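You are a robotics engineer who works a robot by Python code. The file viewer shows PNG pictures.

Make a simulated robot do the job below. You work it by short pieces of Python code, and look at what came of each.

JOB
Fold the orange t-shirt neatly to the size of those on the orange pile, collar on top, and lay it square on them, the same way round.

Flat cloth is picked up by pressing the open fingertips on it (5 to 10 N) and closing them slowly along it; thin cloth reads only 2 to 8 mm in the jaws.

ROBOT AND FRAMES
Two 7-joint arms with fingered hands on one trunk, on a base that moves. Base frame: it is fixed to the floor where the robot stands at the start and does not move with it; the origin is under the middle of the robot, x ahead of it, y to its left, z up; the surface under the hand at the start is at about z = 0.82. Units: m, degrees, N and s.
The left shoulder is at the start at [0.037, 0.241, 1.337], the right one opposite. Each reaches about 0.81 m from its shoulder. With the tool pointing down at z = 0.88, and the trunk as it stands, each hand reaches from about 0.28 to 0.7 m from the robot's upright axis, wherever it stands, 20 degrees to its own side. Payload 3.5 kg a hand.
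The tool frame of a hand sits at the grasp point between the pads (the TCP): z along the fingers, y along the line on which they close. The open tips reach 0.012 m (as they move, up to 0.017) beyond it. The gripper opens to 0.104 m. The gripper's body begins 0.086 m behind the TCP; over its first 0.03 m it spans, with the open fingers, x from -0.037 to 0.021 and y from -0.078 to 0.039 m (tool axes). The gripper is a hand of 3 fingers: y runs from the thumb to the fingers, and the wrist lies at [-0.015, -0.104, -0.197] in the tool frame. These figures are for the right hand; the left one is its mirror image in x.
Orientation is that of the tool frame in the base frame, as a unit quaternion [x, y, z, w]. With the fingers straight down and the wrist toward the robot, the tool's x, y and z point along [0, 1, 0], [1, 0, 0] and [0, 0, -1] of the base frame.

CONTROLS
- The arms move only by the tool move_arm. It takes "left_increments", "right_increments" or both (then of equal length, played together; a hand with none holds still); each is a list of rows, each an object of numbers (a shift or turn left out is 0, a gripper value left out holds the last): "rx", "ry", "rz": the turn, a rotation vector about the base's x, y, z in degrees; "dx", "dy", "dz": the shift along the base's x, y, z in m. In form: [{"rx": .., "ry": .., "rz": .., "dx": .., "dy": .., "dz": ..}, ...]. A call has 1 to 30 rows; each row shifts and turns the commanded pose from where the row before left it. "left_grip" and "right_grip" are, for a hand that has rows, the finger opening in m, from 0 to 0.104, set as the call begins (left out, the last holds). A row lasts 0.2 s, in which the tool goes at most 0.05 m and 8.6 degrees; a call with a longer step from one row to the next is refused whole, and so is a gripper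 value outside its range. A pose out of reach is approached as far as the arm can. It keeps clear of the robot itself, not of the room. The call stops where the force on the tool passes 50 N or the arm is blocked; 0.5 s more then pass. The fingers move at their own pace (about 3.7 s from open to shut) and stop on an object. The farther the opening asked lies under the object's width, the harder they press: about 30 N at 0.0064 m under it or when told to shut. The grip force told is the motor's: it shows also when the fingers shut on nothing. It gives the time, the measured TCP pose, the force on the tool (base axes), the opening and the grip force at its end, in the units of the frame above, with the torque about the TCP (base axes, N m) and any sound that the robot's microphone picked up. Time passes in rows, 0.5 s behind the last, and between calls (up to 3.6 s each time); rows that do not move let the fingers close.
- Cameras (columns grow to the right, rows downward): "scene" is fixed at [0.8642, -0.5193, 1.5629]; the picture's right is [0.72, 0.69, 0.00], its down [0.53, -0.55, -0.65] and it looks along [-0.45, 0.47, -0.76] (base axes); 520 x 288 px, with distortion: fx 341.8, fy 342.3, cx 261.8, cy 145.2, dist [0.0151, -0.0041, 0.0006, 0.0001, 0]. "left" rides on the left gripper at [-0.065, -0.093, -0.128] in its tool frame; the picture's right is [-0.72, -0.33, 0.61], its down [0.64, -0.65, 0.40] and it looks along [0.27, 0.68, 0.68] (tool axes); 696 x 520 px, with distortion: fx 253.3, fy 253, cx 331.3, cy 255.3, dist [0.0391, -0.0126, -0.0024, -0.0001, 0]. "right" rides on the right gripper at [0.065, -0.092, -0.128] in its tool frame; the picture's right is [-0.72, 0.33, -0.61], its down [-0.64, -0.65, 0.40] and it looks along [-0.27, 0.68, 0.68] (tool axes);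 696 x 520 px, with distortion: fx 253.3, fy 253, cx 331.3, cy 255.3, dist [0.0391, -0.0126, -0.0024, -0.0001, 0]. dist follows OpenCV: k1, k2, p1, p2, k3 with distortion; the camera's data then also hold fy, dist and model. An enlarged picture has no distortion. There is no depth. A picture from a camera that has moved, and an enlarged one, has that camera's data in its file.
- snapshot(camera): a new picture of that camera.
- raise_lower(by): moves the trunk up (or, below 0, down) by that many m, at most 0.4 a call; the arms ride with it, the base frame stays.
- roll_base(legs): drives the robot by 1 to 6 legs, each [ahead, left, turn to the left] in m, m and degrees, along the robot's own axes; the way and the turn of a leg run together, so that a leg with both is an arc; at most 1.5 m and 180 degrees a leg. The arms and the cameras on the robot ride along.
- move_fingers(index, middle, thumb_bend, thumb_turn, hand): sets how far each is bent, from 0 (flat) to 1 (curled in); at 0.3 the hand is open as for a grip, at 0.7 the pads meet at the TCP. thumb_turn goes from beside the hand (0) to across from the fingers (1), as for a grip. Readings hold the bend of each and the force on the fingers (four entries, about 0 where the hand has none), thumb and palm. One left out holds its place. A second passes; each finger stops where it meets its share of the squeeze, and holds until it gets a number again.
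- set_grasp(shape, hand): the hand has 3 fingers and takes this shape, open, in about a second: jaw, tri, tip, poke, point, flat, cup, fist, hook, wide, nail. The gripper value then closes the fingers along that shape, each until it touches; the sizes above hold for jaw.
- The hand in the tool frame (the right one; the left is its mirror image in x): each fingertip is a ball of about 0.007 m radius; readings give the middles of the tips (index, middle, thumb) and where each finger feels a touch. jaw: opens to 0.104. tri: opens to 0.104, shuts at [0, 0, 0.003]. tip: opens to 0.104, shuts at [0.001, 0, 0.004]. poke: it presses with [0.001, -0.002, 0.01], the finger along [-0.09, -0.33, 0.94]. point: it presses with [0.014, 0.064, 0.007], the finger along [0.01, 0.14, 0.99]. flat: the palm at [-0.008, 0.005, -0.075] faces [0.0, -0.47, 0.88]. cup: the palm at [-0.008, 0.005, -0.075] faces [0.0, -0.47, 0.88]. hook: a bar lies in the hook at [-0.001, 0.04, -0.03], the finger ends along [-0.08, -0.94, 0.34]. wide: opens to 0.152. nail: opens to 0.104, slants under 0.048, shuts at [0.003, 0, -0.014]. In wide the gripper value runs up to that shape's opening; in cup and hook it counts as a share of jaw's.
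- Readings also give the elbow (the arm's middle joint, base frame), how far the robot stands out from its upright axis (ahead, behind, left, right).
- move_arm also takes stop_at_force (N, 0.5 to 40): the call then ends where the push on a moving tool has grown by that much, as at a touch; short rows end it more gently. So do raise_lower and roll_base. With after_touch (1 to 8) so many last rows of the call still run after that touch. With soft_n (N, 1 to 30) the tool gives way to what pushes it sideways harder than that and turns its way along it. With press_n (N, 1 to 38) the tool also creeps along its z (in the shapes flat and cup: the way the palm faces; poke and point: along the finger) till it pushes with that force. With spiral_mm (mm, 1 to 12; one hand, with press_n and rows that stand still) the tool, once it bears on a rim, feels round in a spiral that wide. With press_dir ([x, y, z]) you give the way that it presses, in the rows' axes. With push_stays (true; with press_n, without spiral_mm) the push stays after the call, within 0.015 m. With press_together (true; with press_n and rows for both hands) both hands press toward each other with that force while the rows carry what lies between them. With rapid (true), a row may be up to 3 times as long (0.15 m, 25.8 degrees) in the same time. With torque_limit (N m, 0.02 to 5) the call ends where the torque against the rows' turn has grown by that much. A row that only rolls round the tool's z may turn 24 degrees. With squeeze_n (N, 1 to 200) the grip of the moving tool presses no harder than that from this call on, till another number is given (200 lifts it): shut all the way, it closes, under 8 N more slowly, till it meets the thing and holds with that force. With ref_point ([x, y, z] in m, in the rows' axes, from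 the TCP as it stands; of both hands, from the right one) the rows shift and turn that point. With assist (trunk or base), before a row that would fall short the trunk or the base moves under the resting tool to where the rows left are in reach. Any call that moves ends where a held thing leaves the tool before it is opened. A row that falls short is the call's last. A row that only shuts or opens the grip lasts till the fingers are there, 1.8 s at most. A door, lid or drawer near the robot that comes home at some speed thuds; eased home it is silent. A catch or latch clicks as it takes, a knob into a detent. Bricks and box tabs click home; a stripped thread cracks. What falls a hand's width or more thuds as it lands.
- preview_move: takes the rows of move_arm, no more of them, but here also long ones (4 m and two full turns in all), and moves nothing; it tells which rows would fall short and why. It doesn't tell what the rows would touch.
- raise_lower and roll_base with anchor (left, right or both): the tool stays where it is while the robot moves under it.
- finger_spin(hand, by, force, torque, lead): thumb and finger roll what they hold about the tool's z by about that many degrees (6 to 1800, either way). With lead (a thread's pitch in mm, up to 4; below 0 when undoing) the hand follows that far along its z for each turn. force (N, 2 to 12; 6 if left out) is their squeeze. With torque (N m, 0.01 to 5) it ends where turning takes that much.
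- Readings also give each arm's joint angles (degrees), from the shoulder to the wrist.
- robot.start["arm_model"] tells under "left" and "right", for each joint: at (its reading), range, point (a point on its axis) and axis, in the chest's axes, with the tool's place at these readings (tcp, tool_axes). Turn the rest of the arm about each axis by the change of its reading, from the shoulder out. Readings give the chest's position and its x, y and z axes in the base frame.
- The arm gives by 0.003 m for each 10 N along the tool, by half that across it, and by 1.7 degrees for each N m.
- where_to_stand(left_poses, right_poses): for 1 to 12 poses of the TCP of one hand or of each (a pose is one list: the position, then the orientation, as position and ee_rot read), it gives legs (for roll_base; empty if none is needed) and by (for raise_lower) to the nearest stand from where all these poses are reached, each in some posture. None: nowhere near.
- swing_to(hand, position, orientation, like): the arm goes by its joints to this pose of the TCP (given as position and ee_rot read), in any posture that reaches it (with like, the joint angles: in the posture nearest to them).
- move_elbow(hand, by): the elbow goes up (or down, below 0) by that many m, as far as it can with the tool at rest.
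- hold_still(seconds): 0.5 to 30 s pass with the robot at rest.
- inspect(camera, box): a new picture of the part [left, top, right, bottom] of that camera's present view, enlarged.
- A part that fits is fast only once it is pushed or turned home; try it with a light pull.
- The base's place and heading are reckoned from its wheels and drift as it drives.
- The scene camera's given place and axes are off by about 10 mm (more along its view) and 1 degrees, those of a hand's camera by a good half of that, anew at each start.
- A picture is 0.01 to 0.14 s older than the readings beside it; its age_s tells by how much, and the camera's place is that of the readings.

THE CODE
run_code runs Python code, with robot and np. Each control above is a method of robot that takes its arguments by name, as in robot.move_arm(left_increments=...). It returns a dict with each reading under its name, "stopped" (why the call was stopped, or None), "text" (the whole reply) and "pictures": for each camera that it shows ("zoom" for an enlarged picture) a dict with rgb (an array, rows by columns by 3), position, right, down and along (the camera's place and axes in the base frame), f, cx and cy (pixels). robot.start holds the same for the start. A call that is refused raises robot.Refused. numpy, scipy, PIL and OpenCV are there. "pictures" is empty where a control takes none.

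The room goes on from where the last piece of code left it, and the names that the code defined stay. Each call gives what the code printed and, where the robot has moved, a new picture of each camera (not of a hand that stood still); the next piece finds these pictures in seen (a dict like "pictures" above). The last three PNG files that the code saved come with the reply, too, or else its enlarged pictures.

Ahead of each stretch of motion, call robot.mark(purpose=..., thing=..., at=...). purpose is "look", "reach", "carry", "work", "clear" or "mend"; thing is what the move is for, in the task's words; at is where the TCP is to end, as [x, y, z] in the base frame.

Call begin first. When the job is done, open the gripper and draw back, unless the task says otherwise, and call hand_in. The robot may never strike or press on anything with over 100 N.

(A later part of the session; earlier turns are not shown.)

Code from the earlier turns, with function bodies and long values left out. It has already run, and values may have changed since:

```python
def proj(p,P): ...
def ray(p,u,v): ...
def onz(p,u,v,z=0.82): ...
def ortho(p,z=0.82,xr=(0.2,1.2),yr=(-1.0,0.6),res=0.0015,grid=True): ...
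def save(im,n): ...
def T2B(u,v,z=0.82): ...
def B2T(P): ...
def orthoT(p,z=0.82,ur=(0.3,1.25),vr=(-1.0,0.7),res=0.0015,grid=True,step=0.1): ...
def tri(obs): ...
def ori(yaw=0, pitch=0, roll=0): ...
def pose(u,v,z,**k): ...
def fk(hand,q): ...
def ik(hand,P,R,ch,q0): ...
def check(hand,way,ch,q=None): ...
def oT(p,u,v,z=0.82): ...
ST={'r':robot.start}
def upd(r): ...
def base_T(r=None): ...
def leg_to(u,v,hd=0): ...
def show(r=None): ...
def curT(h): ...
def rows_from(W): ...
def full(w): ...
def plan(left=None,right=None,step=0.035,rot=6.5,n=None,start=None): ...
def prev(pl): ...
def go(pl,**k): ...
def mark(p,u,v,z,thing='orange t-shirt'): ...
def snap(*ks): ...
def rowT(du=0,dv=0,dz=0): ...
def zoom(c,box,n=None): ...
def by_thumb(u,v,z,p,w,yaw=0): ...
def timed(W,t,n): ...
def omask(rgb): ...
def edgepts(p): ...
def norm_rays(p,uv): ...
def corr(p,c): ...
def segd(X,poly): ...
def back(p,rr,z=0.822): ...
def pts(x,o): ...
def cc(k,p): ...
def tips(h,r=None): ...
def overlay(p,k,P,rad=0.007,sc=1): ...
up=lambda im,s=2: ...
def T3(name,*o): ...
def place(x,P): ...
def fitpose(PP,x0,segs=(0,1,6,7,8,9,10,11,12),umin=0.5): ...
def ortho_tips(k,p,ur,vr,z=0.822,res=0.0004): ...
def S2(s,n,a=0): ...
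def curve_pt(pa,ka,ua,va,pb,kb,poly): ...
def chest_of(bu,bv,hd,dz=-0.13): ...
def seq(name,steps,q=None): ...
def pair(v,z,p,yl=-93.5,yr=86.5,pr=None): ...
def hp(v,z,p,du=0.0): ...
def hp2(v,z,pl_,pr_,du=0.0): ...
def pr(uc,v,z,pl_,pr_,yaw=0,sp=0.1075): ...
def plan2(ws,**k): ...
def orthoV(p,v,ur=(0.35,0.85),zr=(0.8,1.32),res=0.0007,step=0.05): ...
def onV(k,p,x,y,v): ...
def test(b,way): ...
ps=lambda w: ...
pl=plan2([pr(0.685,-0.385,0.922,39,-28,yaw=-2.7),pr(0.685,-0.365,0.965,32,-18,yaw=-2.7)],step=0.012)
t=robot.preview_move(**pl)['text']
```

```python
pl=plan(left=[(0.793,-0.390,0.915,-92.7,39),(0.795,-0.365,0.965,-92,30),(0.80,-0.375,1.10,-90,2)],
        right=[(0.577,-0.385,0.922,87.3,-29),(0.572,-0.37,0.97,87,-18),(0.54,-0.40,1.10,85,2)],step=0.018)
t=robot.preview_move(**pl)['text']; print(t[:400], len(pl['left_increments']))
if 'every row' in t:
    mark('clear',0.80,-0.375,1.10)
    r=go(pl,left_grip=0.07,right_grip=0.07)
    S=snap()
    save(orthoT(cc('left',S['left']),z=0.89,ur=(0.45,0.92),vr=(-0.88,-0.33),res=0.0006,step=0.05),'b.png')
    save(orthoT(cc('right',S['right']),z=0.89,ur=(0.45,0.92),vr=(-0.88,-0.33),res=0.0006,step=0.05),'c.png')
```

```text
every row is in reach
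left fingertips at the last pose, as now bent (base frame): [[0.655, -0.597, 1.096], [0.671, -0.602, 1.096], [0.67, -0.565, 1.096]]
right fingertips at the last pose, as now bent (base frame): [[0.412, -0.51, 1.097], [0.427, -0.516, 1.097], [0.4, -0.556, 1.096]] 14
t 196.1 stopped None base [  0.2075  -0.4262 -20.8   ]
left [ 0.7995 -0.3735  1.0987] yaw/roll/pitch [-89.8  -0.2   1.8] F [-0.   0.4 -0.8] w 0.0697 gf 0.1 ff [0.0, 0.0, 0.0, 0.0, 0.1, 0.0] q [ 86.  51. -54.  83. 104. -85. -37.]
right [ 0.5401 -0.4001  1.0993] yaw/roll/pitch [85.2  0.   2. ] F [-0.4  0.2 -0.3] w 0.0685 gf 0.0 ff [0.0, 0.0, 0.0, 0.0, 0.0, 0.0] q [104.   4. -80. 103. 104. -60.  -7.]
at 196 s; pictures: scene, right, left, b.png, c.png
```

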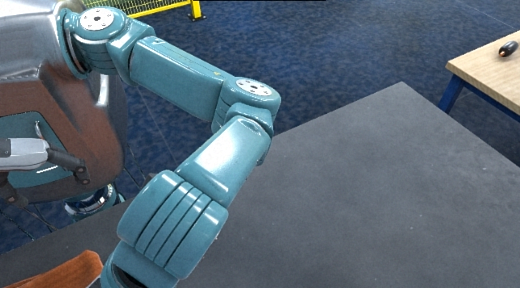

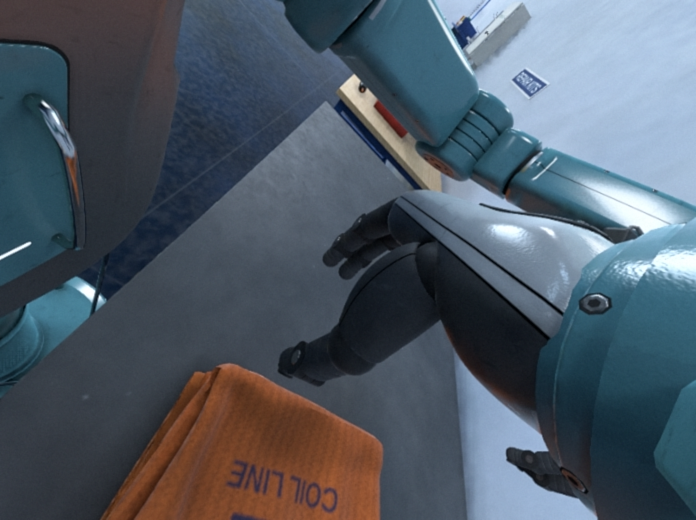

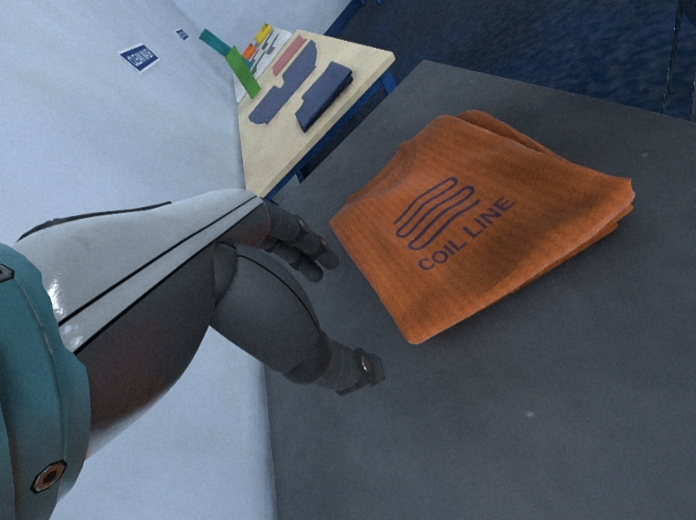

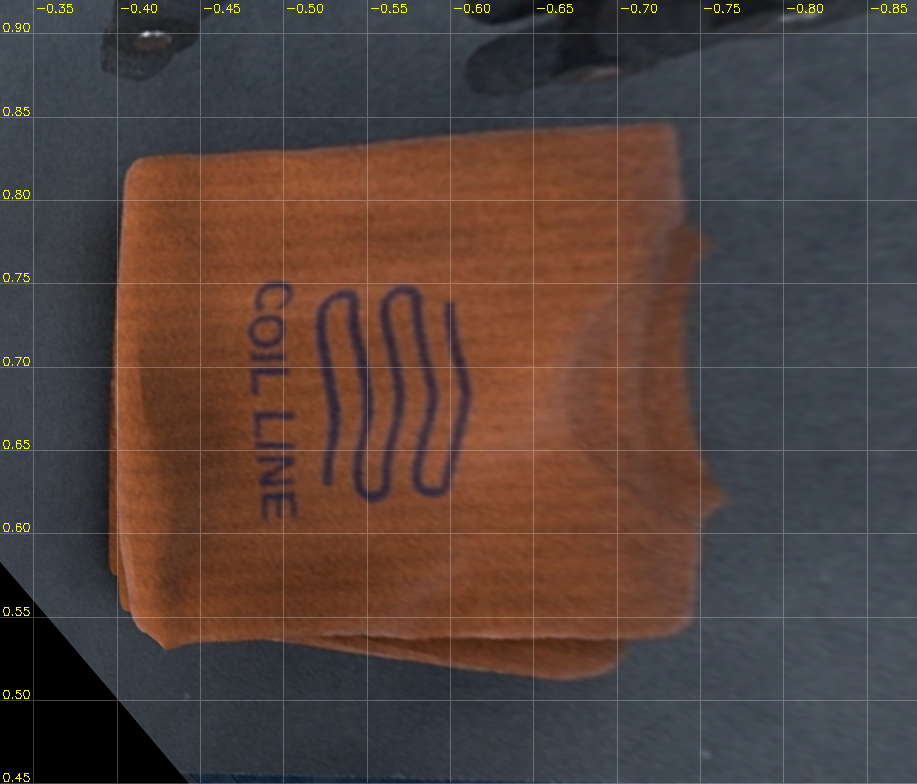

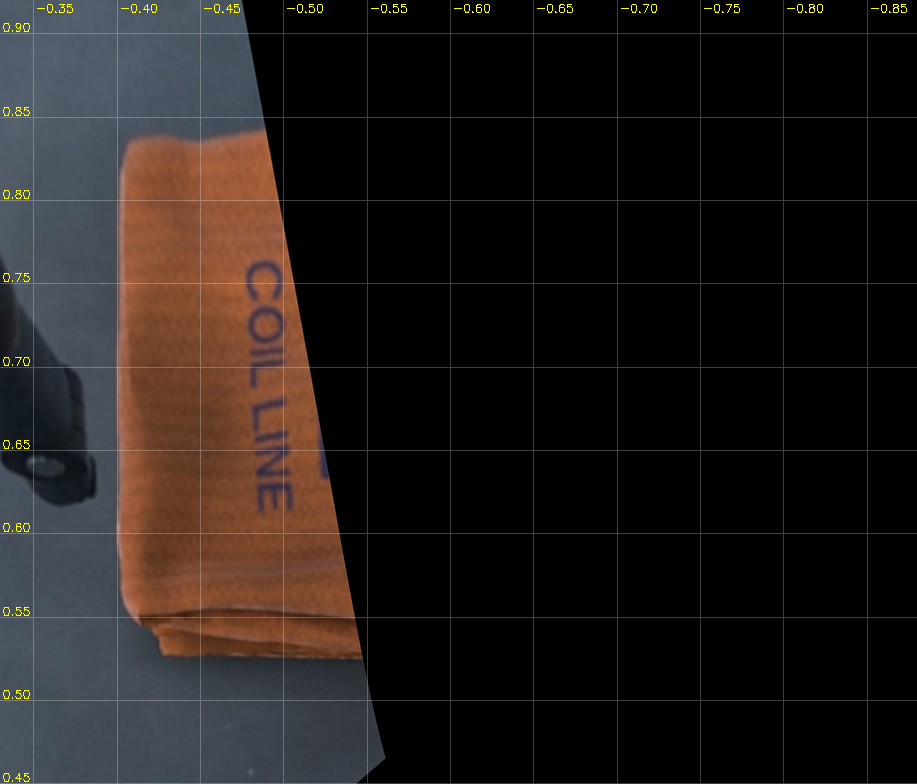

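```python
LA=zoom('left',[310,90,650,360],'a.png')
LB=zoom('left',[420,90,620,240],'b.png')
RA=zoom('right',[80,340,320,520],'c.png')
print(B2T(np.array(cc('left',LA)['position'])),B2T(np.array(cc('right',RA)['position'])))
```

```text
[ 0.73704854 -0.27722714  1.22748276] [ 0.47154184 -0.4981485   1.23280204]
at 196 s; pictures: a.png, b.png, c.png
```

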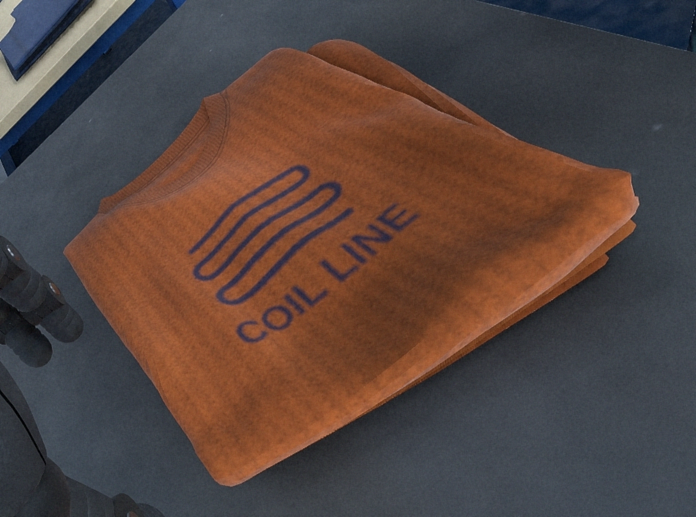

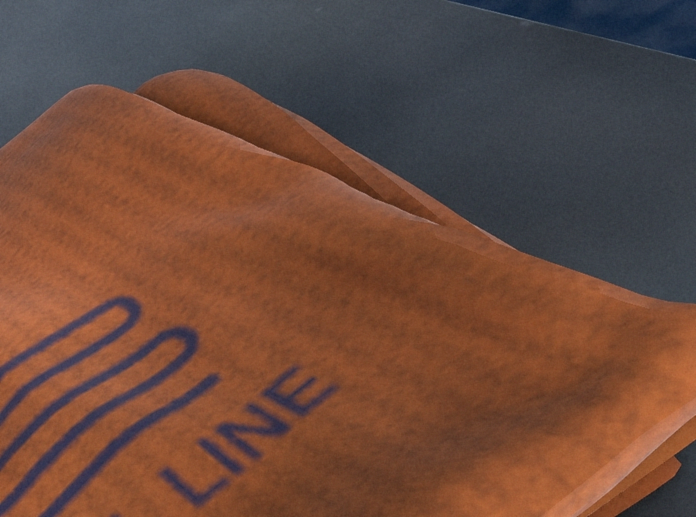

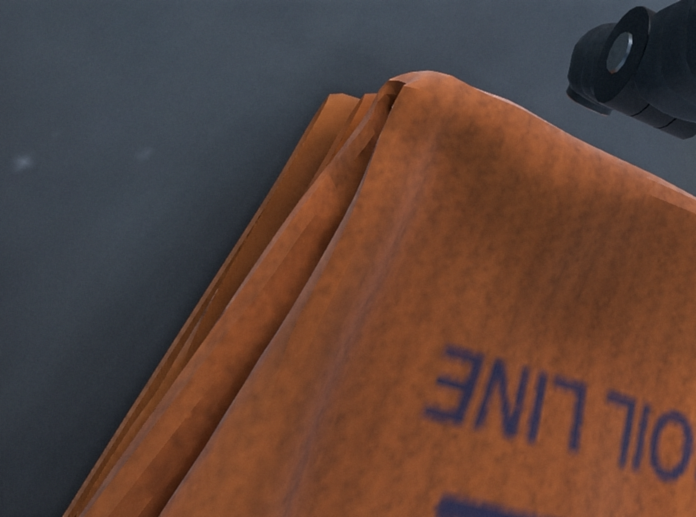

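```python
def test2(b,way):
    q={h:np.array(ST['r'][h+'_joint angles'],float) for h in ('left','right')}
    print(b)
    for l,r_ in way:
        ch=chest_of(*b); s=''
        for h,ww in (('left',l),('right',r_)):
            ww=full(ww); q[h],e,er,el=ik(h,T2B(*ww[:3]),ori(*ww[3:6]),ch,q[h])
            s+=' | %s %s e%.0f el%s'%(h[0],np.round(q[h]).astype(int).tolist(),e*1000,np.round(el,2).tolist())
        print(s)
way=[((0.81,-0.79,1.0,-90,-25),(0.575,-0.80,0.98,90,30)),((0.815,-0.735,0.895,-90,-36),(0.575,-0.735,0.9,90,38)),((0.79,-0.755,0.94,-94,-36),(0.55,-0.735,0.94,86,38))]
for b in [(0.215,-0.62,-25),(0.215,-0.66,-20),(0.215,-0.70,-20),(0.215,-0.66,-30),(0.215,-0.72,-12)]:
    test2(b,way)
```

```text
(0.215, -0.62, -25)
 | l [96, 7, -83, 43, 90, -84, -30] e0 el[0.66, -0.55, 1.21] | r [59, 30, -55, 93, 118, -74, -67] e0 el[0.33, -1.08, 1.05]
 | l [88, 8, -90, 40, 85, -81, -32] e0 el[0.66, -0.55, 1.16] | r [45, 19, -53, 85, 113, -71, -79] e0 el[0.32, -1.02, 0.99]
 | l [94, 9, -93, 50, 90, -84, -28] e0 el[0.66, -0.55, 1.18] | r [41, 24, -48, 101, 108, -67, -67] e0 el[0.29, -1.04, 0.98]
(0.215, -0.66, -20)
 | l [97, 6, -83, 44, 91, -84, -32] e0 el[0.65, -0.56, 1.21] | r [56, 34, -55, 102, 115, -66, -61] e0 el[0.35, -1.12, 1.04]
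 | l [88, 6, -90, 41, 86, -81, -35] e0 el[0.65, -0.56, 1.16] | r [42, 22, -52, 92, 109, -64, -74] e0 el[0.34, -1.06, 0.98]
 | l [94, 8, -93, 51, 90, -84, -30] e0 el[0.65, -0.55, 1.19] | r [38, 27, -48, 107, 103, -60, -61] e0 el[0.31, -1.07, 0.97]
(0.215, -0.7, -20)
 | l [96, 16, -84, 57, 92, -84, -29] e0 el[0.67, -0.55, 1.2] | r [58, 30, -59, 104, 112, -61, -57] e0 el[0.37, -1.15, 1.04]
 | l [89, 16, -92, 54, 86, -81, -31] e0 el[0.66, -0.55, 1.16] | r [43, 18, -57, 92, 107, -59, -71] e0 el[0.35, -1.08, 0.98]
 | l [95, 17, -95, 63, 91, -83, -28] e0 el[0.67, -0.55, 1.19] | r [40, 23, -54, 107, 99, -55, -57] e0 el[0.33, -1.1, 0.97]
(0.215, -0.66, -30)
 | l [96, 28, -84, 67, 91, -83, -21] e0 el[0.7, -0.53, 1.2] | r [62, 19, -60, 90, 115, -71, -65] e0 el[0.34, -1.09, 1.05]
 | l [89, 28, -92, 65, 86, -80, -23] e0 el[0.7, -0.52, 1.16] | r [49, 10, -59, 80, 111, -69, -78] e0 el[0.33, -1.03, 0.99]
 | l [95, 28, -95, 72, 90, -83, -20] e0 el[0.7, -0.53, 1.19] | r [46, 16, -57, 96, 106, -64, -65] e0 el[0.3, -1.05, 0.98]
(0.215, -0.72, -12)
 | l [97, 2, -83, 42, 92, -85, -39] e0 el[0.63, -0.58, 1.21] | r [56, 40, -59, 113, 110, -53, -53] e0 el[0.39, -1.18, 1.05]
 | l [88, 2, -90, 38, 85, -81, -42] e0 el[0.63, -0.58, 1.16] | r [39, 26, -56, 101, 105, -52, -68] e0 el[0.37, -1.12, 0.98]
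 | l [94, 5, -93, 51, 90, -84, -36] e0 el[0.63, -0.57, 1.19] | r [37, 31, -53, 115, 95, -48, -52] e0 el[0.36, -1.13, 0.98]
at 196 s; pictures: none, as the robot has not moved
```

```python
p=cc('left',S['left'])
for x,y in ((395,53),(425,61),(300,28),(262,198),(696,122)):
    print((x,y),np.round(B2T(onz(p,x,y,0.82)),3))
for z in (0.885,0.895,0.905):
    print(z,[(n,np.round(B2T(onz(cc('left',LA),x,y,z))[:2],3).tolist()) for n,x,y in (('farS',64,252),('nearS',280,48),('hem',345,40),('hem2',312,47),('tipN',205,97),('tipF',100,199),('foldF',230,486),('foldN',632,175))])
```

```text
(395, 53) [ 0.38  -1.272  0.82 ]
(425, 61) [ 0.388 -1.078  0.82 ]
(300, 28) [ 0.328 -2.955  0.82 ]
(262, 198) [ 1.073 -1.255  0.82 ]
(696, 122) [ 0.398 -0.471  0.82 ]
0.885 [('farS', [0.846, -0.734]), ('nearS', [0.54, -0.743]), ('hem', [0.511, -0.684]), ('hem2', [0.527, -0.709]), ('tipN', [0.618, -0.77]), ('tipF', [0.776, -0.763]), ('foldF', [0.82, -0.408]), ('foldN', [0.529, -0.429])]
0.895 [('farS', [0.843, -0.721]), ('nearS', [0.545, -0.729]), ('hem', [0.517, -0.672]), ('hem2', [0.533, -0.696]), ('tipN', [0.622, -0.755]), ('tipF', [0.775, -0.749]), ('foldF', [0.817, -0.404]), ('foldN', [0.535, -0.425])]
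0.905 [('farS', [0.84, -0.708]), ('nearS', [0.551, -0.715]), ('hem', [0.524, -0.66]), ('hem2', [0.539, -0.683]), ('tipN', [0.625, -0.741]), ('tipF', [0.774, -0.735]), ('foldF', [0.815, -0.401]), ('foldN', [0.541, -0.42])]
at 196 s; pictures: none, as the robot has not moved
```

```python
lg=leg_to(0.214,-0.635,-26.5); print(lg)
mark('mend',0.807,-0.65,1.10)
r=upd(robot.roll_base(legs=[lg])); show()
S1=snap()
save(orthoT(cc('left',S1['left']),z=0.89,ur=(0.45,0.92),vr=(-0.88,-0.33),res=0.0006,step=0.05),'b.png')
save(orthoT(cc('right',S1['right']),z=0.89,ur=(0.45,0.92),vr=(-0.88,-0.33),res=0.0006,step=0.05),'c.png')
```

```text
[0.08972957624267008, -0.1887313933532122, -5.700000000000003]
t 198.2 stopped None base [  0.2117  -0.6378 -26.1   ]
left [ 0.8096 -0.6456  1.0988] yaw/roll/pitch [-95.6   0.1   1.6] F [-0.5 -0.  -0.2] w 0.0697 gf 0.1 ff [0.0, 0.0, 0.0, 0.1, 0.0, 0.0] q [ 86.  51. -54.  83. 103. -85. -37.]
right [ 0.548  -0.6462  1.0995] yaw/roll/pitch [79.5  0.1  2.2] F [-0.3 -0.1  0. ] w 0.0685 gf 0.0 ff [0.0, 0.0, 0.0, 0.1, 0.0, 0.0] q [104.   5. -80. 103. 104. -60.  -7.]
at 198 s; pictures: scene, right, left, b.png, c.png
```

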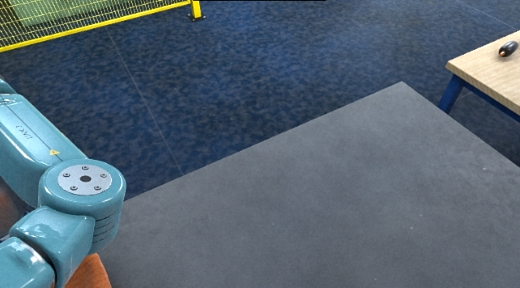

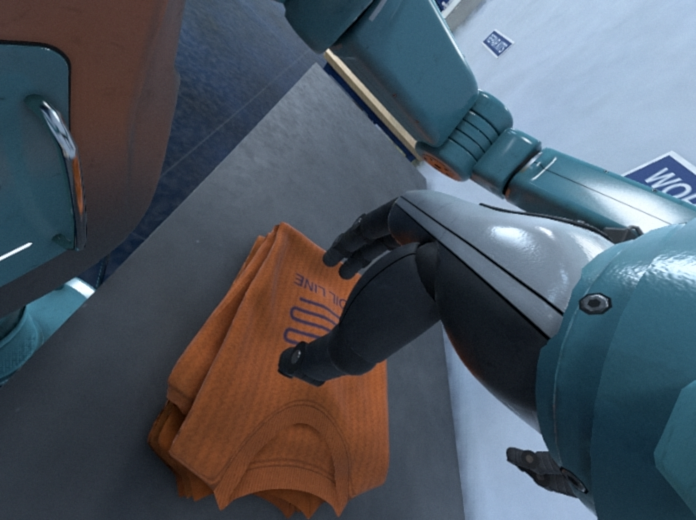

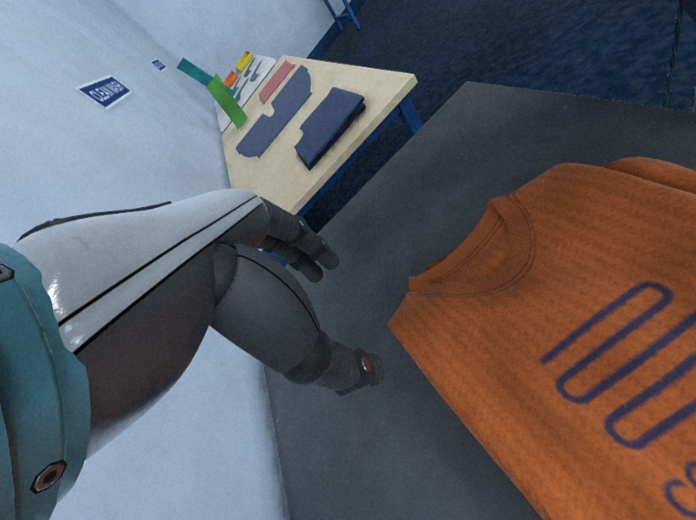

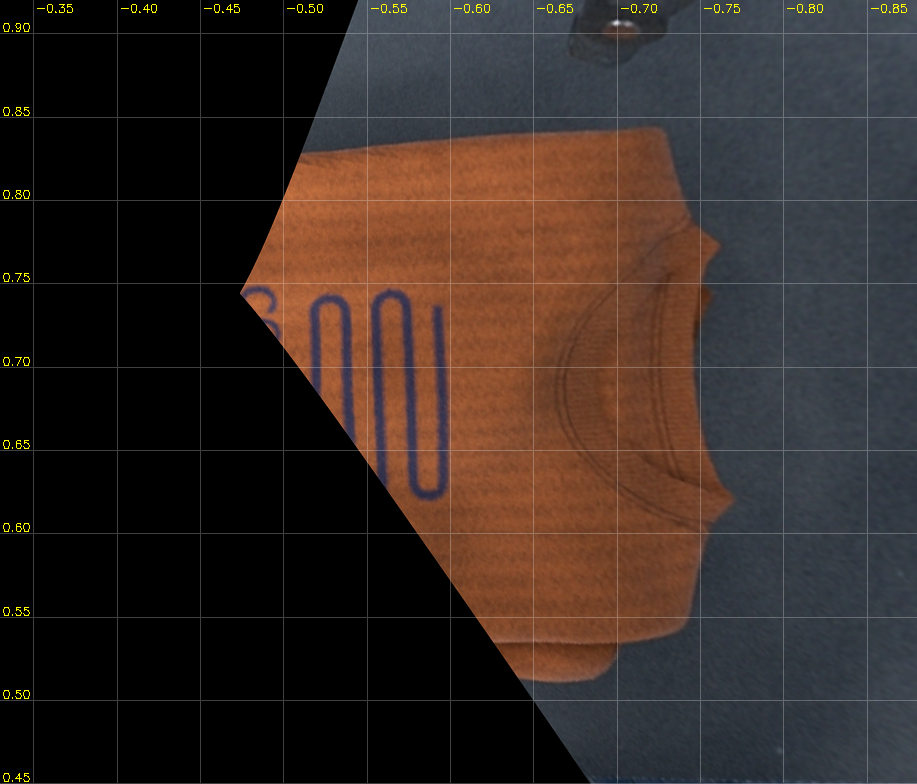

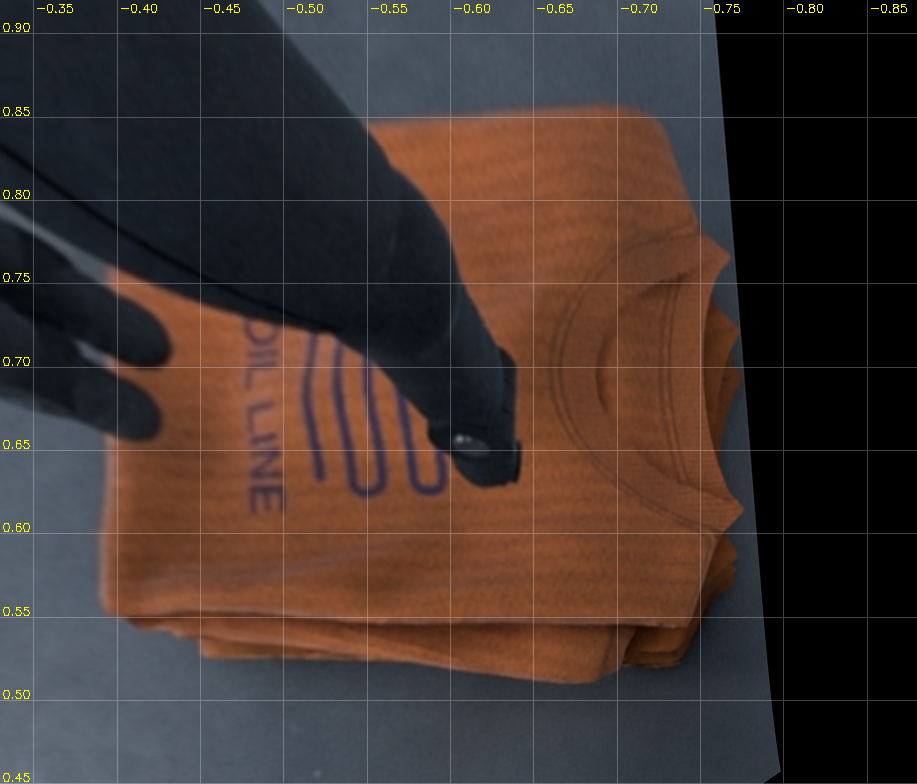

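```python
RB=zoom('right',[130,330,400,520],'a.png')
LC=zoom('left',[370,130,696,374],'b.png')
RC=zoom('right',[135,360,265,520],'c.png')
```

```text
at 198 s; pictures: a.png, b.png, c.png
```

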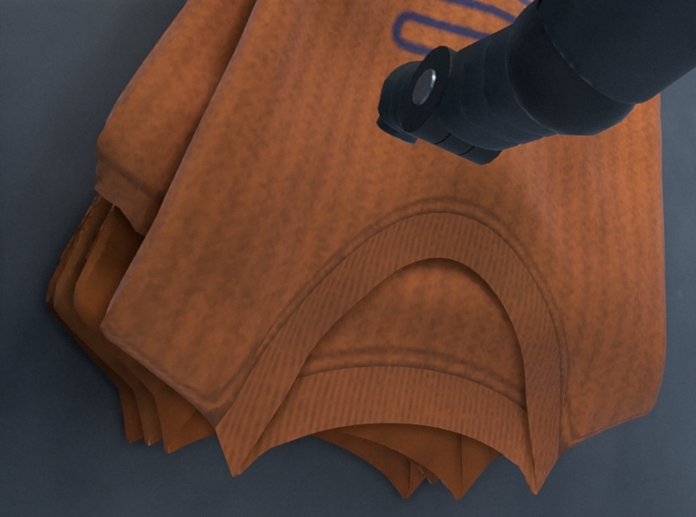

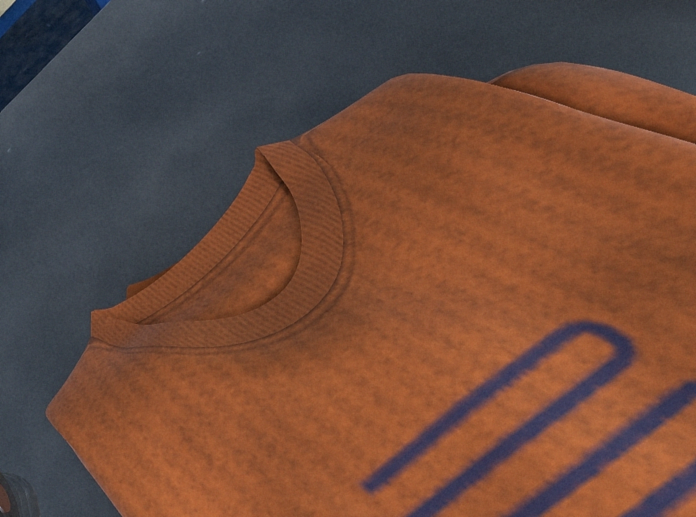

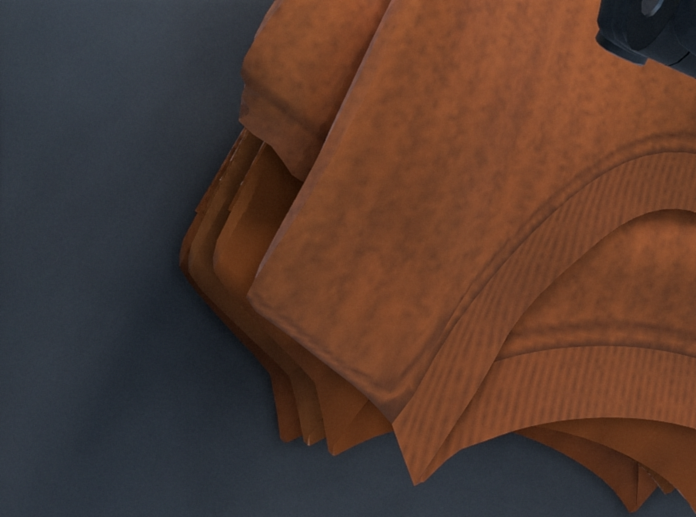

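```python
P={}
P['tipN']=T3('tipN',('right',RB,235,475),('left',LC,258,148))
P['tipF']=T3('tipF',('right',RB,535,493),('left',LC,92,311))
P['ribN']=T3('ribN',('right',RB,216,427),('left',LC,294,141))
P['ribF']=T3('ribF',('right',RB,560,455),('left',LC,93,337))
P['shN']=T3('shN',('right',RB,102,329),('left',LC,400,75))
P['shF']=T3('shF',('right',RB,652,411),('left',LC,47,413))
T3('neck',('right',RB,430,197),('left',LC,335,300))
T3('hem',('right',RB,98,148),('left',LC,545,63))
T3('print',('right',RB,397,30),('left',LC,612,328))
for n,x,y in (('pile shN',216,268),('pile tipN',333,454),('pile side',263,144)):
    print(n,np.round(B2T(onz(cc('right',RC),x,y,0.866)),4))
print('pile tipF',np.round(B2T(onz(cc('right',RB),459,498,0.866)),4))
```

```text
tipN [ 0.6179 -0.7753  0.8818] [[np.float64(-0.9), np.float64(-4.9)], [np.float64(-2.6), np.float64(-0.2)]]
tipF [ 0.7737 -0.7677  0.8811] [[np.float64(-1.3), np.float64(-2.7)], [np.float64(-1.5), np.float64(-0.5)]]
ribN [ 0.6036 -0.7621  0.8811] [[np.float64(-1.3), np.float64(-7.4)], [np.float64(-4.4), np.float64(-0.3)]]
ribF [ 0.786  -0.7517  0.8822] [[np.float64(-2.3), np.float64(-4.6)], [np.float64(-2.9), np.float64(-0.9)]]
shN [ 0.5453 -0.7413  0.8891] [[np.float64(-0.3), np.float64(-4.0)], [np.float64(-2.8), np.float64(0.2)]]
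shF [ 0.8427 -0.7261  0.892 ] [[np.float64(-2.6), np.float64(-4.3)], [np.float64(-3.1), np.float64(-1.2)]]
neck [ 0.6734 -0.6643  0.89  ] [[np.float64(0.3), np.float64(0.9)], [np.float64(1.1), np.float64(0.2)]]
hem [ 0.5144 -0.6891  0.8887] [[np.float64(0.4), np.float64(4.2)], [np.float64(4.8), np.float64(-0.6)]]
print [ 0.6237 -0.5892  0.8943] [[np.float64(-0.8), np.float64(-4.8)], [np.float64(-10.3), np.float64(-0.9)]]
pile shN [ 0.5375 -0.7373  0.866 ]
pile tipN [ 0.5954 -0.7746  0.866 ]
pile side [ 0.5333 -0.7032  0.866 ]
pile tipF [ 0.7404 -0.7756  0.866 ]
at 198 s; pictures: none, as the robot has not moved
```

```python
pl=plan(left=[(0.814,-0.745,1.02,-92,-24),(0.817,-0.772,0.918,-90,-45)],right=[(0.562,-0.77,1.02,86,26),(0.568,-0.787,0.918,88,48)],step=0.028,rot=5.5)
t=robot.preview_move(**pl)['text']; print(t[:600], len(pl['left_increments']))
if 'every row' in t:
    mark('mend',0.817,-0.772,0.918)
    r=go(pl,left_grip=0.028,right_grip=0.028)
    S2_=snap()
    print(B2T(tips('left')),B2T(tips('right')))
```

```text
left hand would fall short: row 10, 11 (row 10: the arm is stretched; short by 0.009 m and 2.0 degrees; the last pose is in reach with the trunk moved by -0.2 m; with assist the robot looks for a place from which the rows are in reach)
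left fingertips at the last pose, as now bent (base frame): [[0.559, -0.992, 0.885], [0.576, -0.996, 0.885], [0.582, -0.936, 0.946]]
right fingertips at the last pose, as now bent (base frame): [[0.333, -0.882, 0.946], [0.349, -0.887, 0.946], [0.321, -0.938, 0.884]] 11
at 198 s; pictures: scene
```

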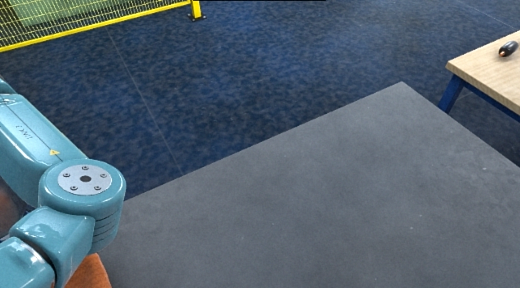

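```python
b=(0.2117,-0.6378,-26.1)
for yl,p_ in ((-90,-40),(-97,-42),(-97,-38),(-105,-42)):
    test2(b,[((0.814,-0.745,1.02,-92,-20),(0.562,-0.77,1.02,86,26)),((0.817,-0.762,0.915,yl,p_),(0.568,-0.787,0.918,88,48)),((0.818,-0.724,0.886,yl,p_),(0.568,-0.735,0.886,88,48)),((0.792,-0.746,0.89,yl-4,p_),(0.542,-0.736,0.89,84,48))])
```

```text
(0.2117, -0.6378, -26.1)
 | l [96, 27, -81, 66, 94, -83, -27] e0 el[0.69, -0.48, 1.21] | r [66, 28, -61, 104, 112, -64, -50] e0 el[0.34, -1.1, 1.08]
 | l [90, 2, -91, 29, 86, -86, -36] e0 el[0.64, -0.6, 1.17] | r [41, 19, -44, 80, 120, -78, -85] e0 el[0.3, -1.04, 0.98]
 | l [88, 12, -92, 45, 85, -83, -31] e0 el[0.67, -0.55, 1.15] | r [37, 13, -46, 78, 114, -75, -87] e0 el[0.3, -1.0, 0.96]
 | l [88, 12, -94, 51, 85, -83, -28] e0 el[0.67, -0.56, 1.16] | r [30, 17, -43, 90, 110, -70, -82] e0 el[0.26, -1.01, 0.94]
(0.2117, -0.6378, -26.1)
 | l [96, 27, -81, 66, 94, -83, -27] e0 el[0.69, -0.48, 1.21] | r [66, 28, -61, 104, 112, -64, -50] e0 el[0.34, -1.1, 1.08]
 | l [90, 0, -92, 28, 85, -87, -42] e0 el[0.64, -0.61, 1.17] | r [41, 19, -44, 80, 120, -78, -85] e0 el[0.3, -1.04, 0.98]
 | l [88, 11, -93, 44, 84, -84, -37] e0 el[0.66, -0.56, 1.15] | r [37, 13, -46, 78, 114, -75, -87] e0 el[0.3, -1.0, 0.96]
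 | l [89, 10, -95, 51, 85, -84, -34] e0 el[0.66, -0.56, 1.16] | r [30, 17, -43, 90, 110, -70, -82] e0 el[0.26, -1.01, 0.94]
(0.2117, -0.6378, -26.1)
 | l [96, 27, -81, 66, 94, -83, -27] e0 el[0.69, -0.48, 1.21] | r [66, 28, -61, 104, 112, -64, -50] e0 el[0.34, -1.1, 1.08]
 | l [90, 6, -91, 37, 87, -84, -39] e0 el[0.65, -0.58, 1.17] | r [41, 19, -44, 80, 120, -78, -85] e0 el[0.3, -1.04, 0.98]
 | l [88, 15, -92, 49, 85, -81, -36] e0 el[0.67, -0.54, 1.15] | r [37, 13, -46, 78, 114, -75, -87] e0 el[0.3, -1.0, 0.96]
 | l [88, 14, -93, 55, 86, -81, -33] e0 el[0.67, -0.54, 1.16] | r [30, 17, -43, 90, 110, -70, -82] e0 el[0.26, -1.01, 0.94]
(0.2117, -0.6378, -26.1)
 | l [96, 27, -81, 66, 94, -83, -27] e0 el[0.69, -0.48, 1.21] | r [66, 28, -61, 104, 112, -64, -50] e0 el[0.34, -1.1, 1.08]
 | l [90, 3, -93, 35, 85, -86, -46] e0 el[0.65, -0.6, 1.17] | r [41, 19, -44, 80, 120, -78, -85] e0 el[0.3, -1.04, 0.98]
 | l [88, 12, -94, 48, 84, -83, -42] e0 el[0.67, -0.55, 1.16] | r [37, 13, -46, 78, 114, -75, -87] e0 el[0.3, -1.0, 0.96]
 | l [89, 11, -96, 54, 85, -83, -39] e0 el[0.67, -0.56, 1.16] | r [30, 17, -43, 90, 110, -70, -82] e0 el[0.26, -1.01, 0.94]
at 198 s; pictures: none, as the robot has not moved
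```

```python
pl=plan(left=[(0.814,-0.735,1.02,-92,-22),(0.817,-0.758,0.918,-90,-40)],right=[(0.562,-0.76,1.02,86,26),(0.568,-0.778,0.918,88,46)],step=0.028,rot=5.5)
t=robot.preview_move(**pl)['text']; print(t[:600], len(pl['left_increments']))
if 'every row' in t:
    mark('mend',0.817,-0.758,0.918)
    r=go(pl,left_grip=0.028,right_grip=0.028)
    S2_=snap()
    print(B2T(tips('left')),B2T(tips('right')))
    RD_=zoom('right',[230,230,530,520],'a.png')
    LD=zoom('left',[250,200,510,395],'b.png')
```

```text
every row is in reach
left fingertips at the last pose, as now bent (base frame): [[0.562, -0.981, 0.888], [0.579, -0.986, 0.888], [0.586, -0.921, 0.943]]
right fingertips at the last pose, as now bent (base frame): [[0.336, -0.872, 0.945], [0.352, -0.878, 0.945], [0.323, -0.931, 0.885]] 10
t 200.8 stopped None base [  0.2117  -0.6381 -26.1   ]
left [ 0.8171 -0.758   0.9171] yaw/roll/pitch [-90.   -0.2 -40.1] F [-0.4  2.4  2.2] w 0.0276 gf 0.1 ff [0.0, 0.0, 0.1, 0.0, 0.0, 0.0] q [ 88.   1. -80.  27.  75. -89. -38.]
right [ 0.568  -0.7782  0.9175] yaw/roll/pitch [88.   0.  46.2] F [0.5 0.1 0.7] w 0.0304 gf 0.0 ff [0.0, 0.0, 0.0, 0.0, 0.0, 0.0] q [ 52.  25. -63.  80. 133. -67. -90.]
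[[ 0.81054869 -0.77057754  0.90080264]
 [ 0.82844716 -0.77117734  0.90022394]
 [ 0.81672715 -0.73936604  0.92892451]] [[ 0.56252871 -0.76019312  0.92898876]
 [ 0.57957944 -0.76194239  0.93022268]
 [ 0.56742322 -0.79151233  0.89967527]]
at 201 s; pictures: scene, right, left, a.png, b.png
```

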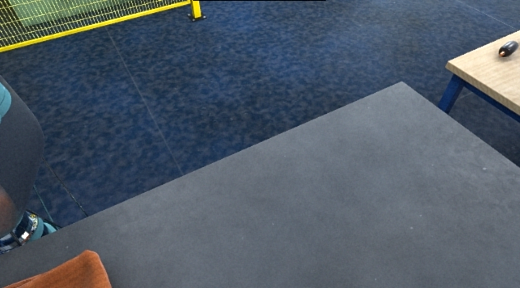

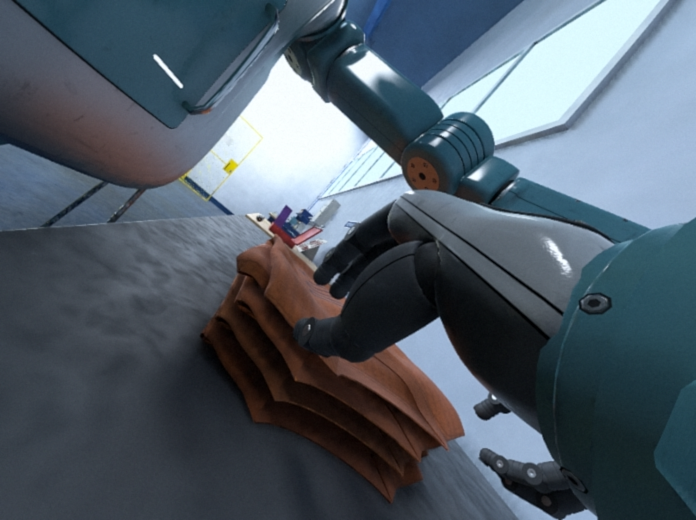

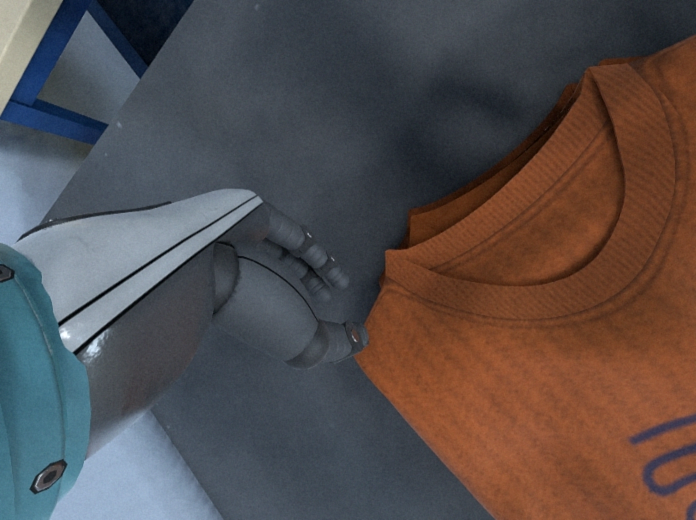

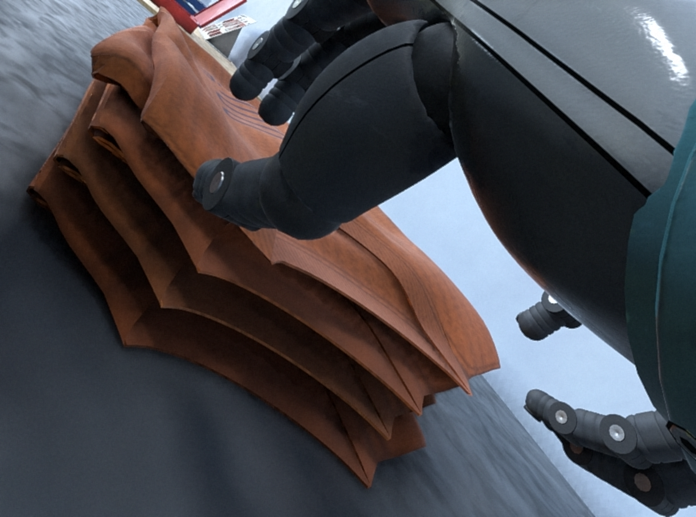

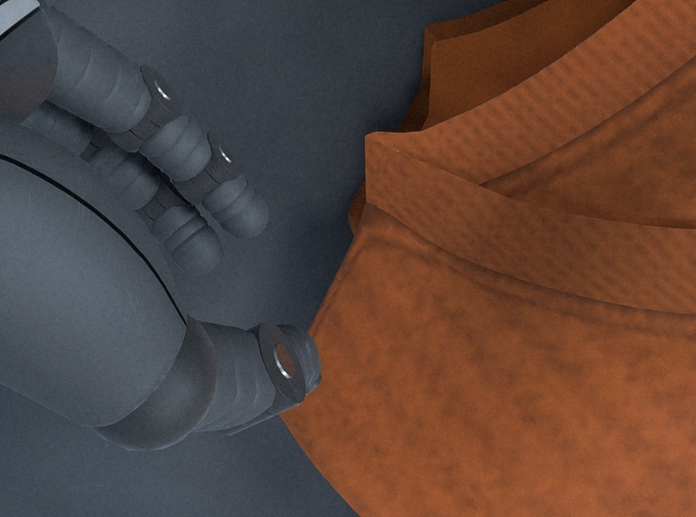

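```python
RE=zoom('right',[205,230,325,350],'c.png')
save(np.vstack([orthoV(cc('right',RD_),-0.745,ur=(0.49,0.87),zr=(0.815,0.935),res=0.0003,step=0.02),orthoV(cc('right',RD_),-0.73,ur=(0.49,0.87),zr=(0.815,0.935),res=0.0003,step=0.02)]),'a.png')
save(ortho_tips('left',S2_['left'],(0.74,0.88),(-0.80,-0.66),z=0.888,res=0.0002),'b.png')
T3('shN',('right',RD_,141,120),('right',RB,102,329),('left',LC,400,75))
T3('shF',('right',RD_,500,367),('right',RB,652,411),('left',LC,47,413))
T3('tipF',('right',RD_,471,393),('left',LD,366,135))
T3('tipN',('right',RD_,272,262),('left',S2_['left'],587,68))
T3('pile tipN',('right',RD_,199,272),('right',RC,333,454))
T3('pile tipF',('right',RD_,419,415),('left',LD,434,41))
T3('pile shN',('right',RD_,90,127),('right',RC,216,268))
```

```text
shN [ 0.5452 -0.742   0.8866] [[np.float64(0.7), np.float64(-2.3)], [np.float64(-3.0), np.float64(-2.3)], [np.float64(-3.6), np.float64(2.5)]]
shF [ 0.8433 -0.7266  0.8915] [[np.float64(-1.2), np.float64(-0.8)], [np.float64(-2.7), np.float64(-3.1)], [np.float64(-3.8), np.float64(-1.0)]]
tipF [ 0.7743 -0.7673  0.8804] [[np.float64(-2.0), np.float64(-2.1)], [np.float64(-4.0), np.float64(-1.2)]]
tipN [ 0.6192 -0.776   0.8809] [[np.float64(-1.4), np.float64(-4.4)], [np.float64(-4.2), np.float64(1.1)]]
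pile tipN [ 0.598  -0.7754  0.859 ] [[np.float64(-0.7), np.float64(-0.3)], [np.float64(0.8), np.float64(0.4)]]
pile tipF [ 0.7424 -0.7759  0.8596] [[np.float64(-2.3), np.float64(-2.9)], [np.float64(-4.7), np.float64(-1.2)]]
pile shN [ 0.5342 -0.7371  0.8687] [[np.float64(5.8), np.float64(2.9)], [np.float64(-8.8), np.float64(-3.0)]]
at 201 s; pictures: c.png, a.png, b.png
```

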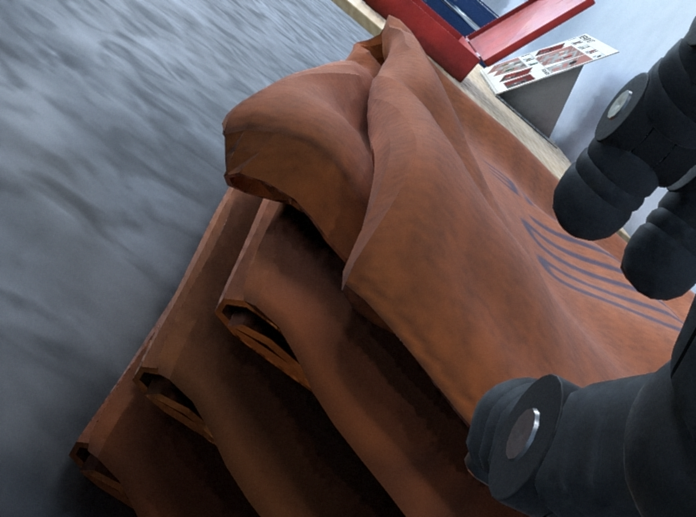

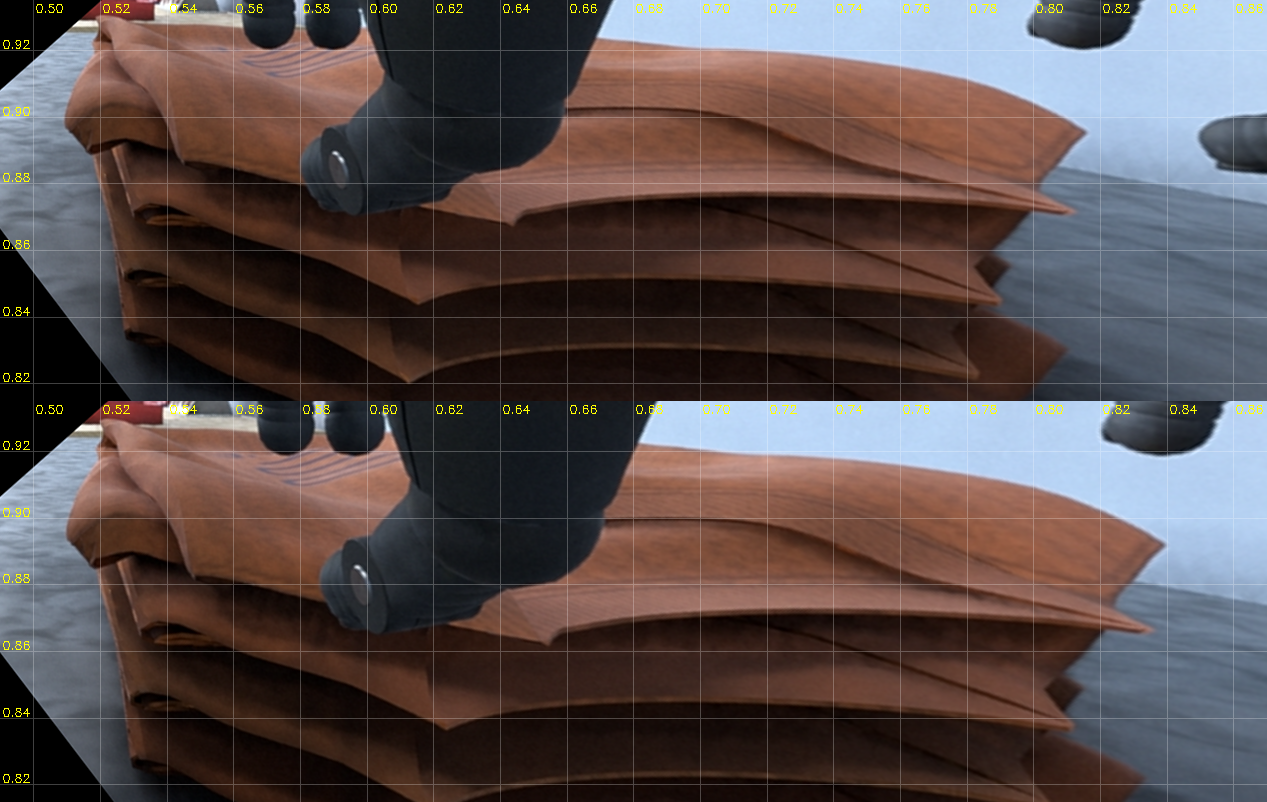

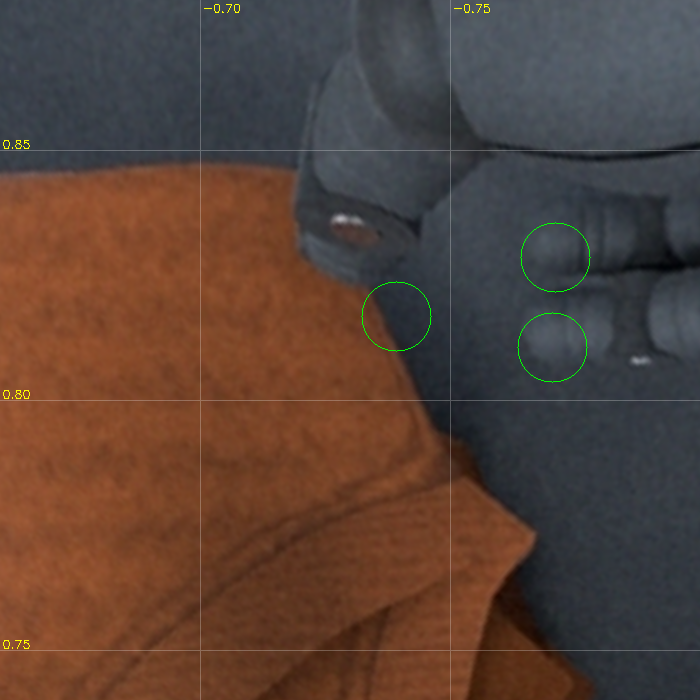

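```python
pl=plan(left=[(0.817,-0.750,0.897,-89,-40),(0.817,-0.735,0.8925,-87,-41),(0.816,-0.715,0.894,-85,-42)],right=[(0.567,-0.768,0.896,88,47),(0.567,-0.752,0.891,88,48),(0.567,-0.730,0.892,88,48)],step=0.008)
t=robot.preview_move(**pl)['text']; print(t[:400], len(pl['left_increments']))
if 'every row' in t:
    mark('mend',0.816,-0.715,0.894)
    r=go(pl,left_grip=0.032,right_grip=0.030)
    print(B2T(tips('left')),B2T(tips('right')))
    RD2=zoom('right',[230,240,550,480],'a.png')
    LD2=zoom('left',[250,200,510,395],'b.png')
```

```text
every row is in reach
left fingertips at the last pose, as now bent (base frame): [[0.579, -0.924, 0.878], [0.595, -0.927, 0.878], [0.59, -0.895, 0.907]]
right fingertips at the last pose, as now bent (base frame): [[0.343, -0.84, 0.905], [0.36, -0.845, 0.905], [0.34, -0.87, 0.874]] 9
t 203.0 stopped None base [  0.2117  -0.6381 -26.1   ]
left [ 0.8155 -0.7165  0.8953] yaw/roll/pitch [-85.3   0.1 -41.9] F [-0.3  3.   2.2] w 0.0322 gf 0.0 ff [0.1, 0.1, 0.0, 0.0, 0.1, 0.0] q [ 85.  12. -83.  43.  76. -88. -28.]
right [ 0.5666 -0.7303  0.8926] yaw/roll/pitch [88.1 -0.1 47.7] F [-0.3 -1.8  0.5] w 0.032 gf 0.1 ff [0.0, 0.1, 0.0, 0.1, 1.7, 0.0] q [ 48.  19. -64.  78. 130. -64. -93.]
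[[ 0.81133823 -0.73184992  0.87725709]
 [ 0.82823912 -0.72995039  0.8777485 ]
 [ 0.81408592 -0.69716182  0.90920699]] [[ 0.56102691 -0.71213396  0.90638698]
 [ 0.57782098 -0.71257217  0.90671432]
 [ 0.56582635 -0.74415451  0.87304467]]
at 203 s; pictures: scene, right, left, a.png, b.png
```

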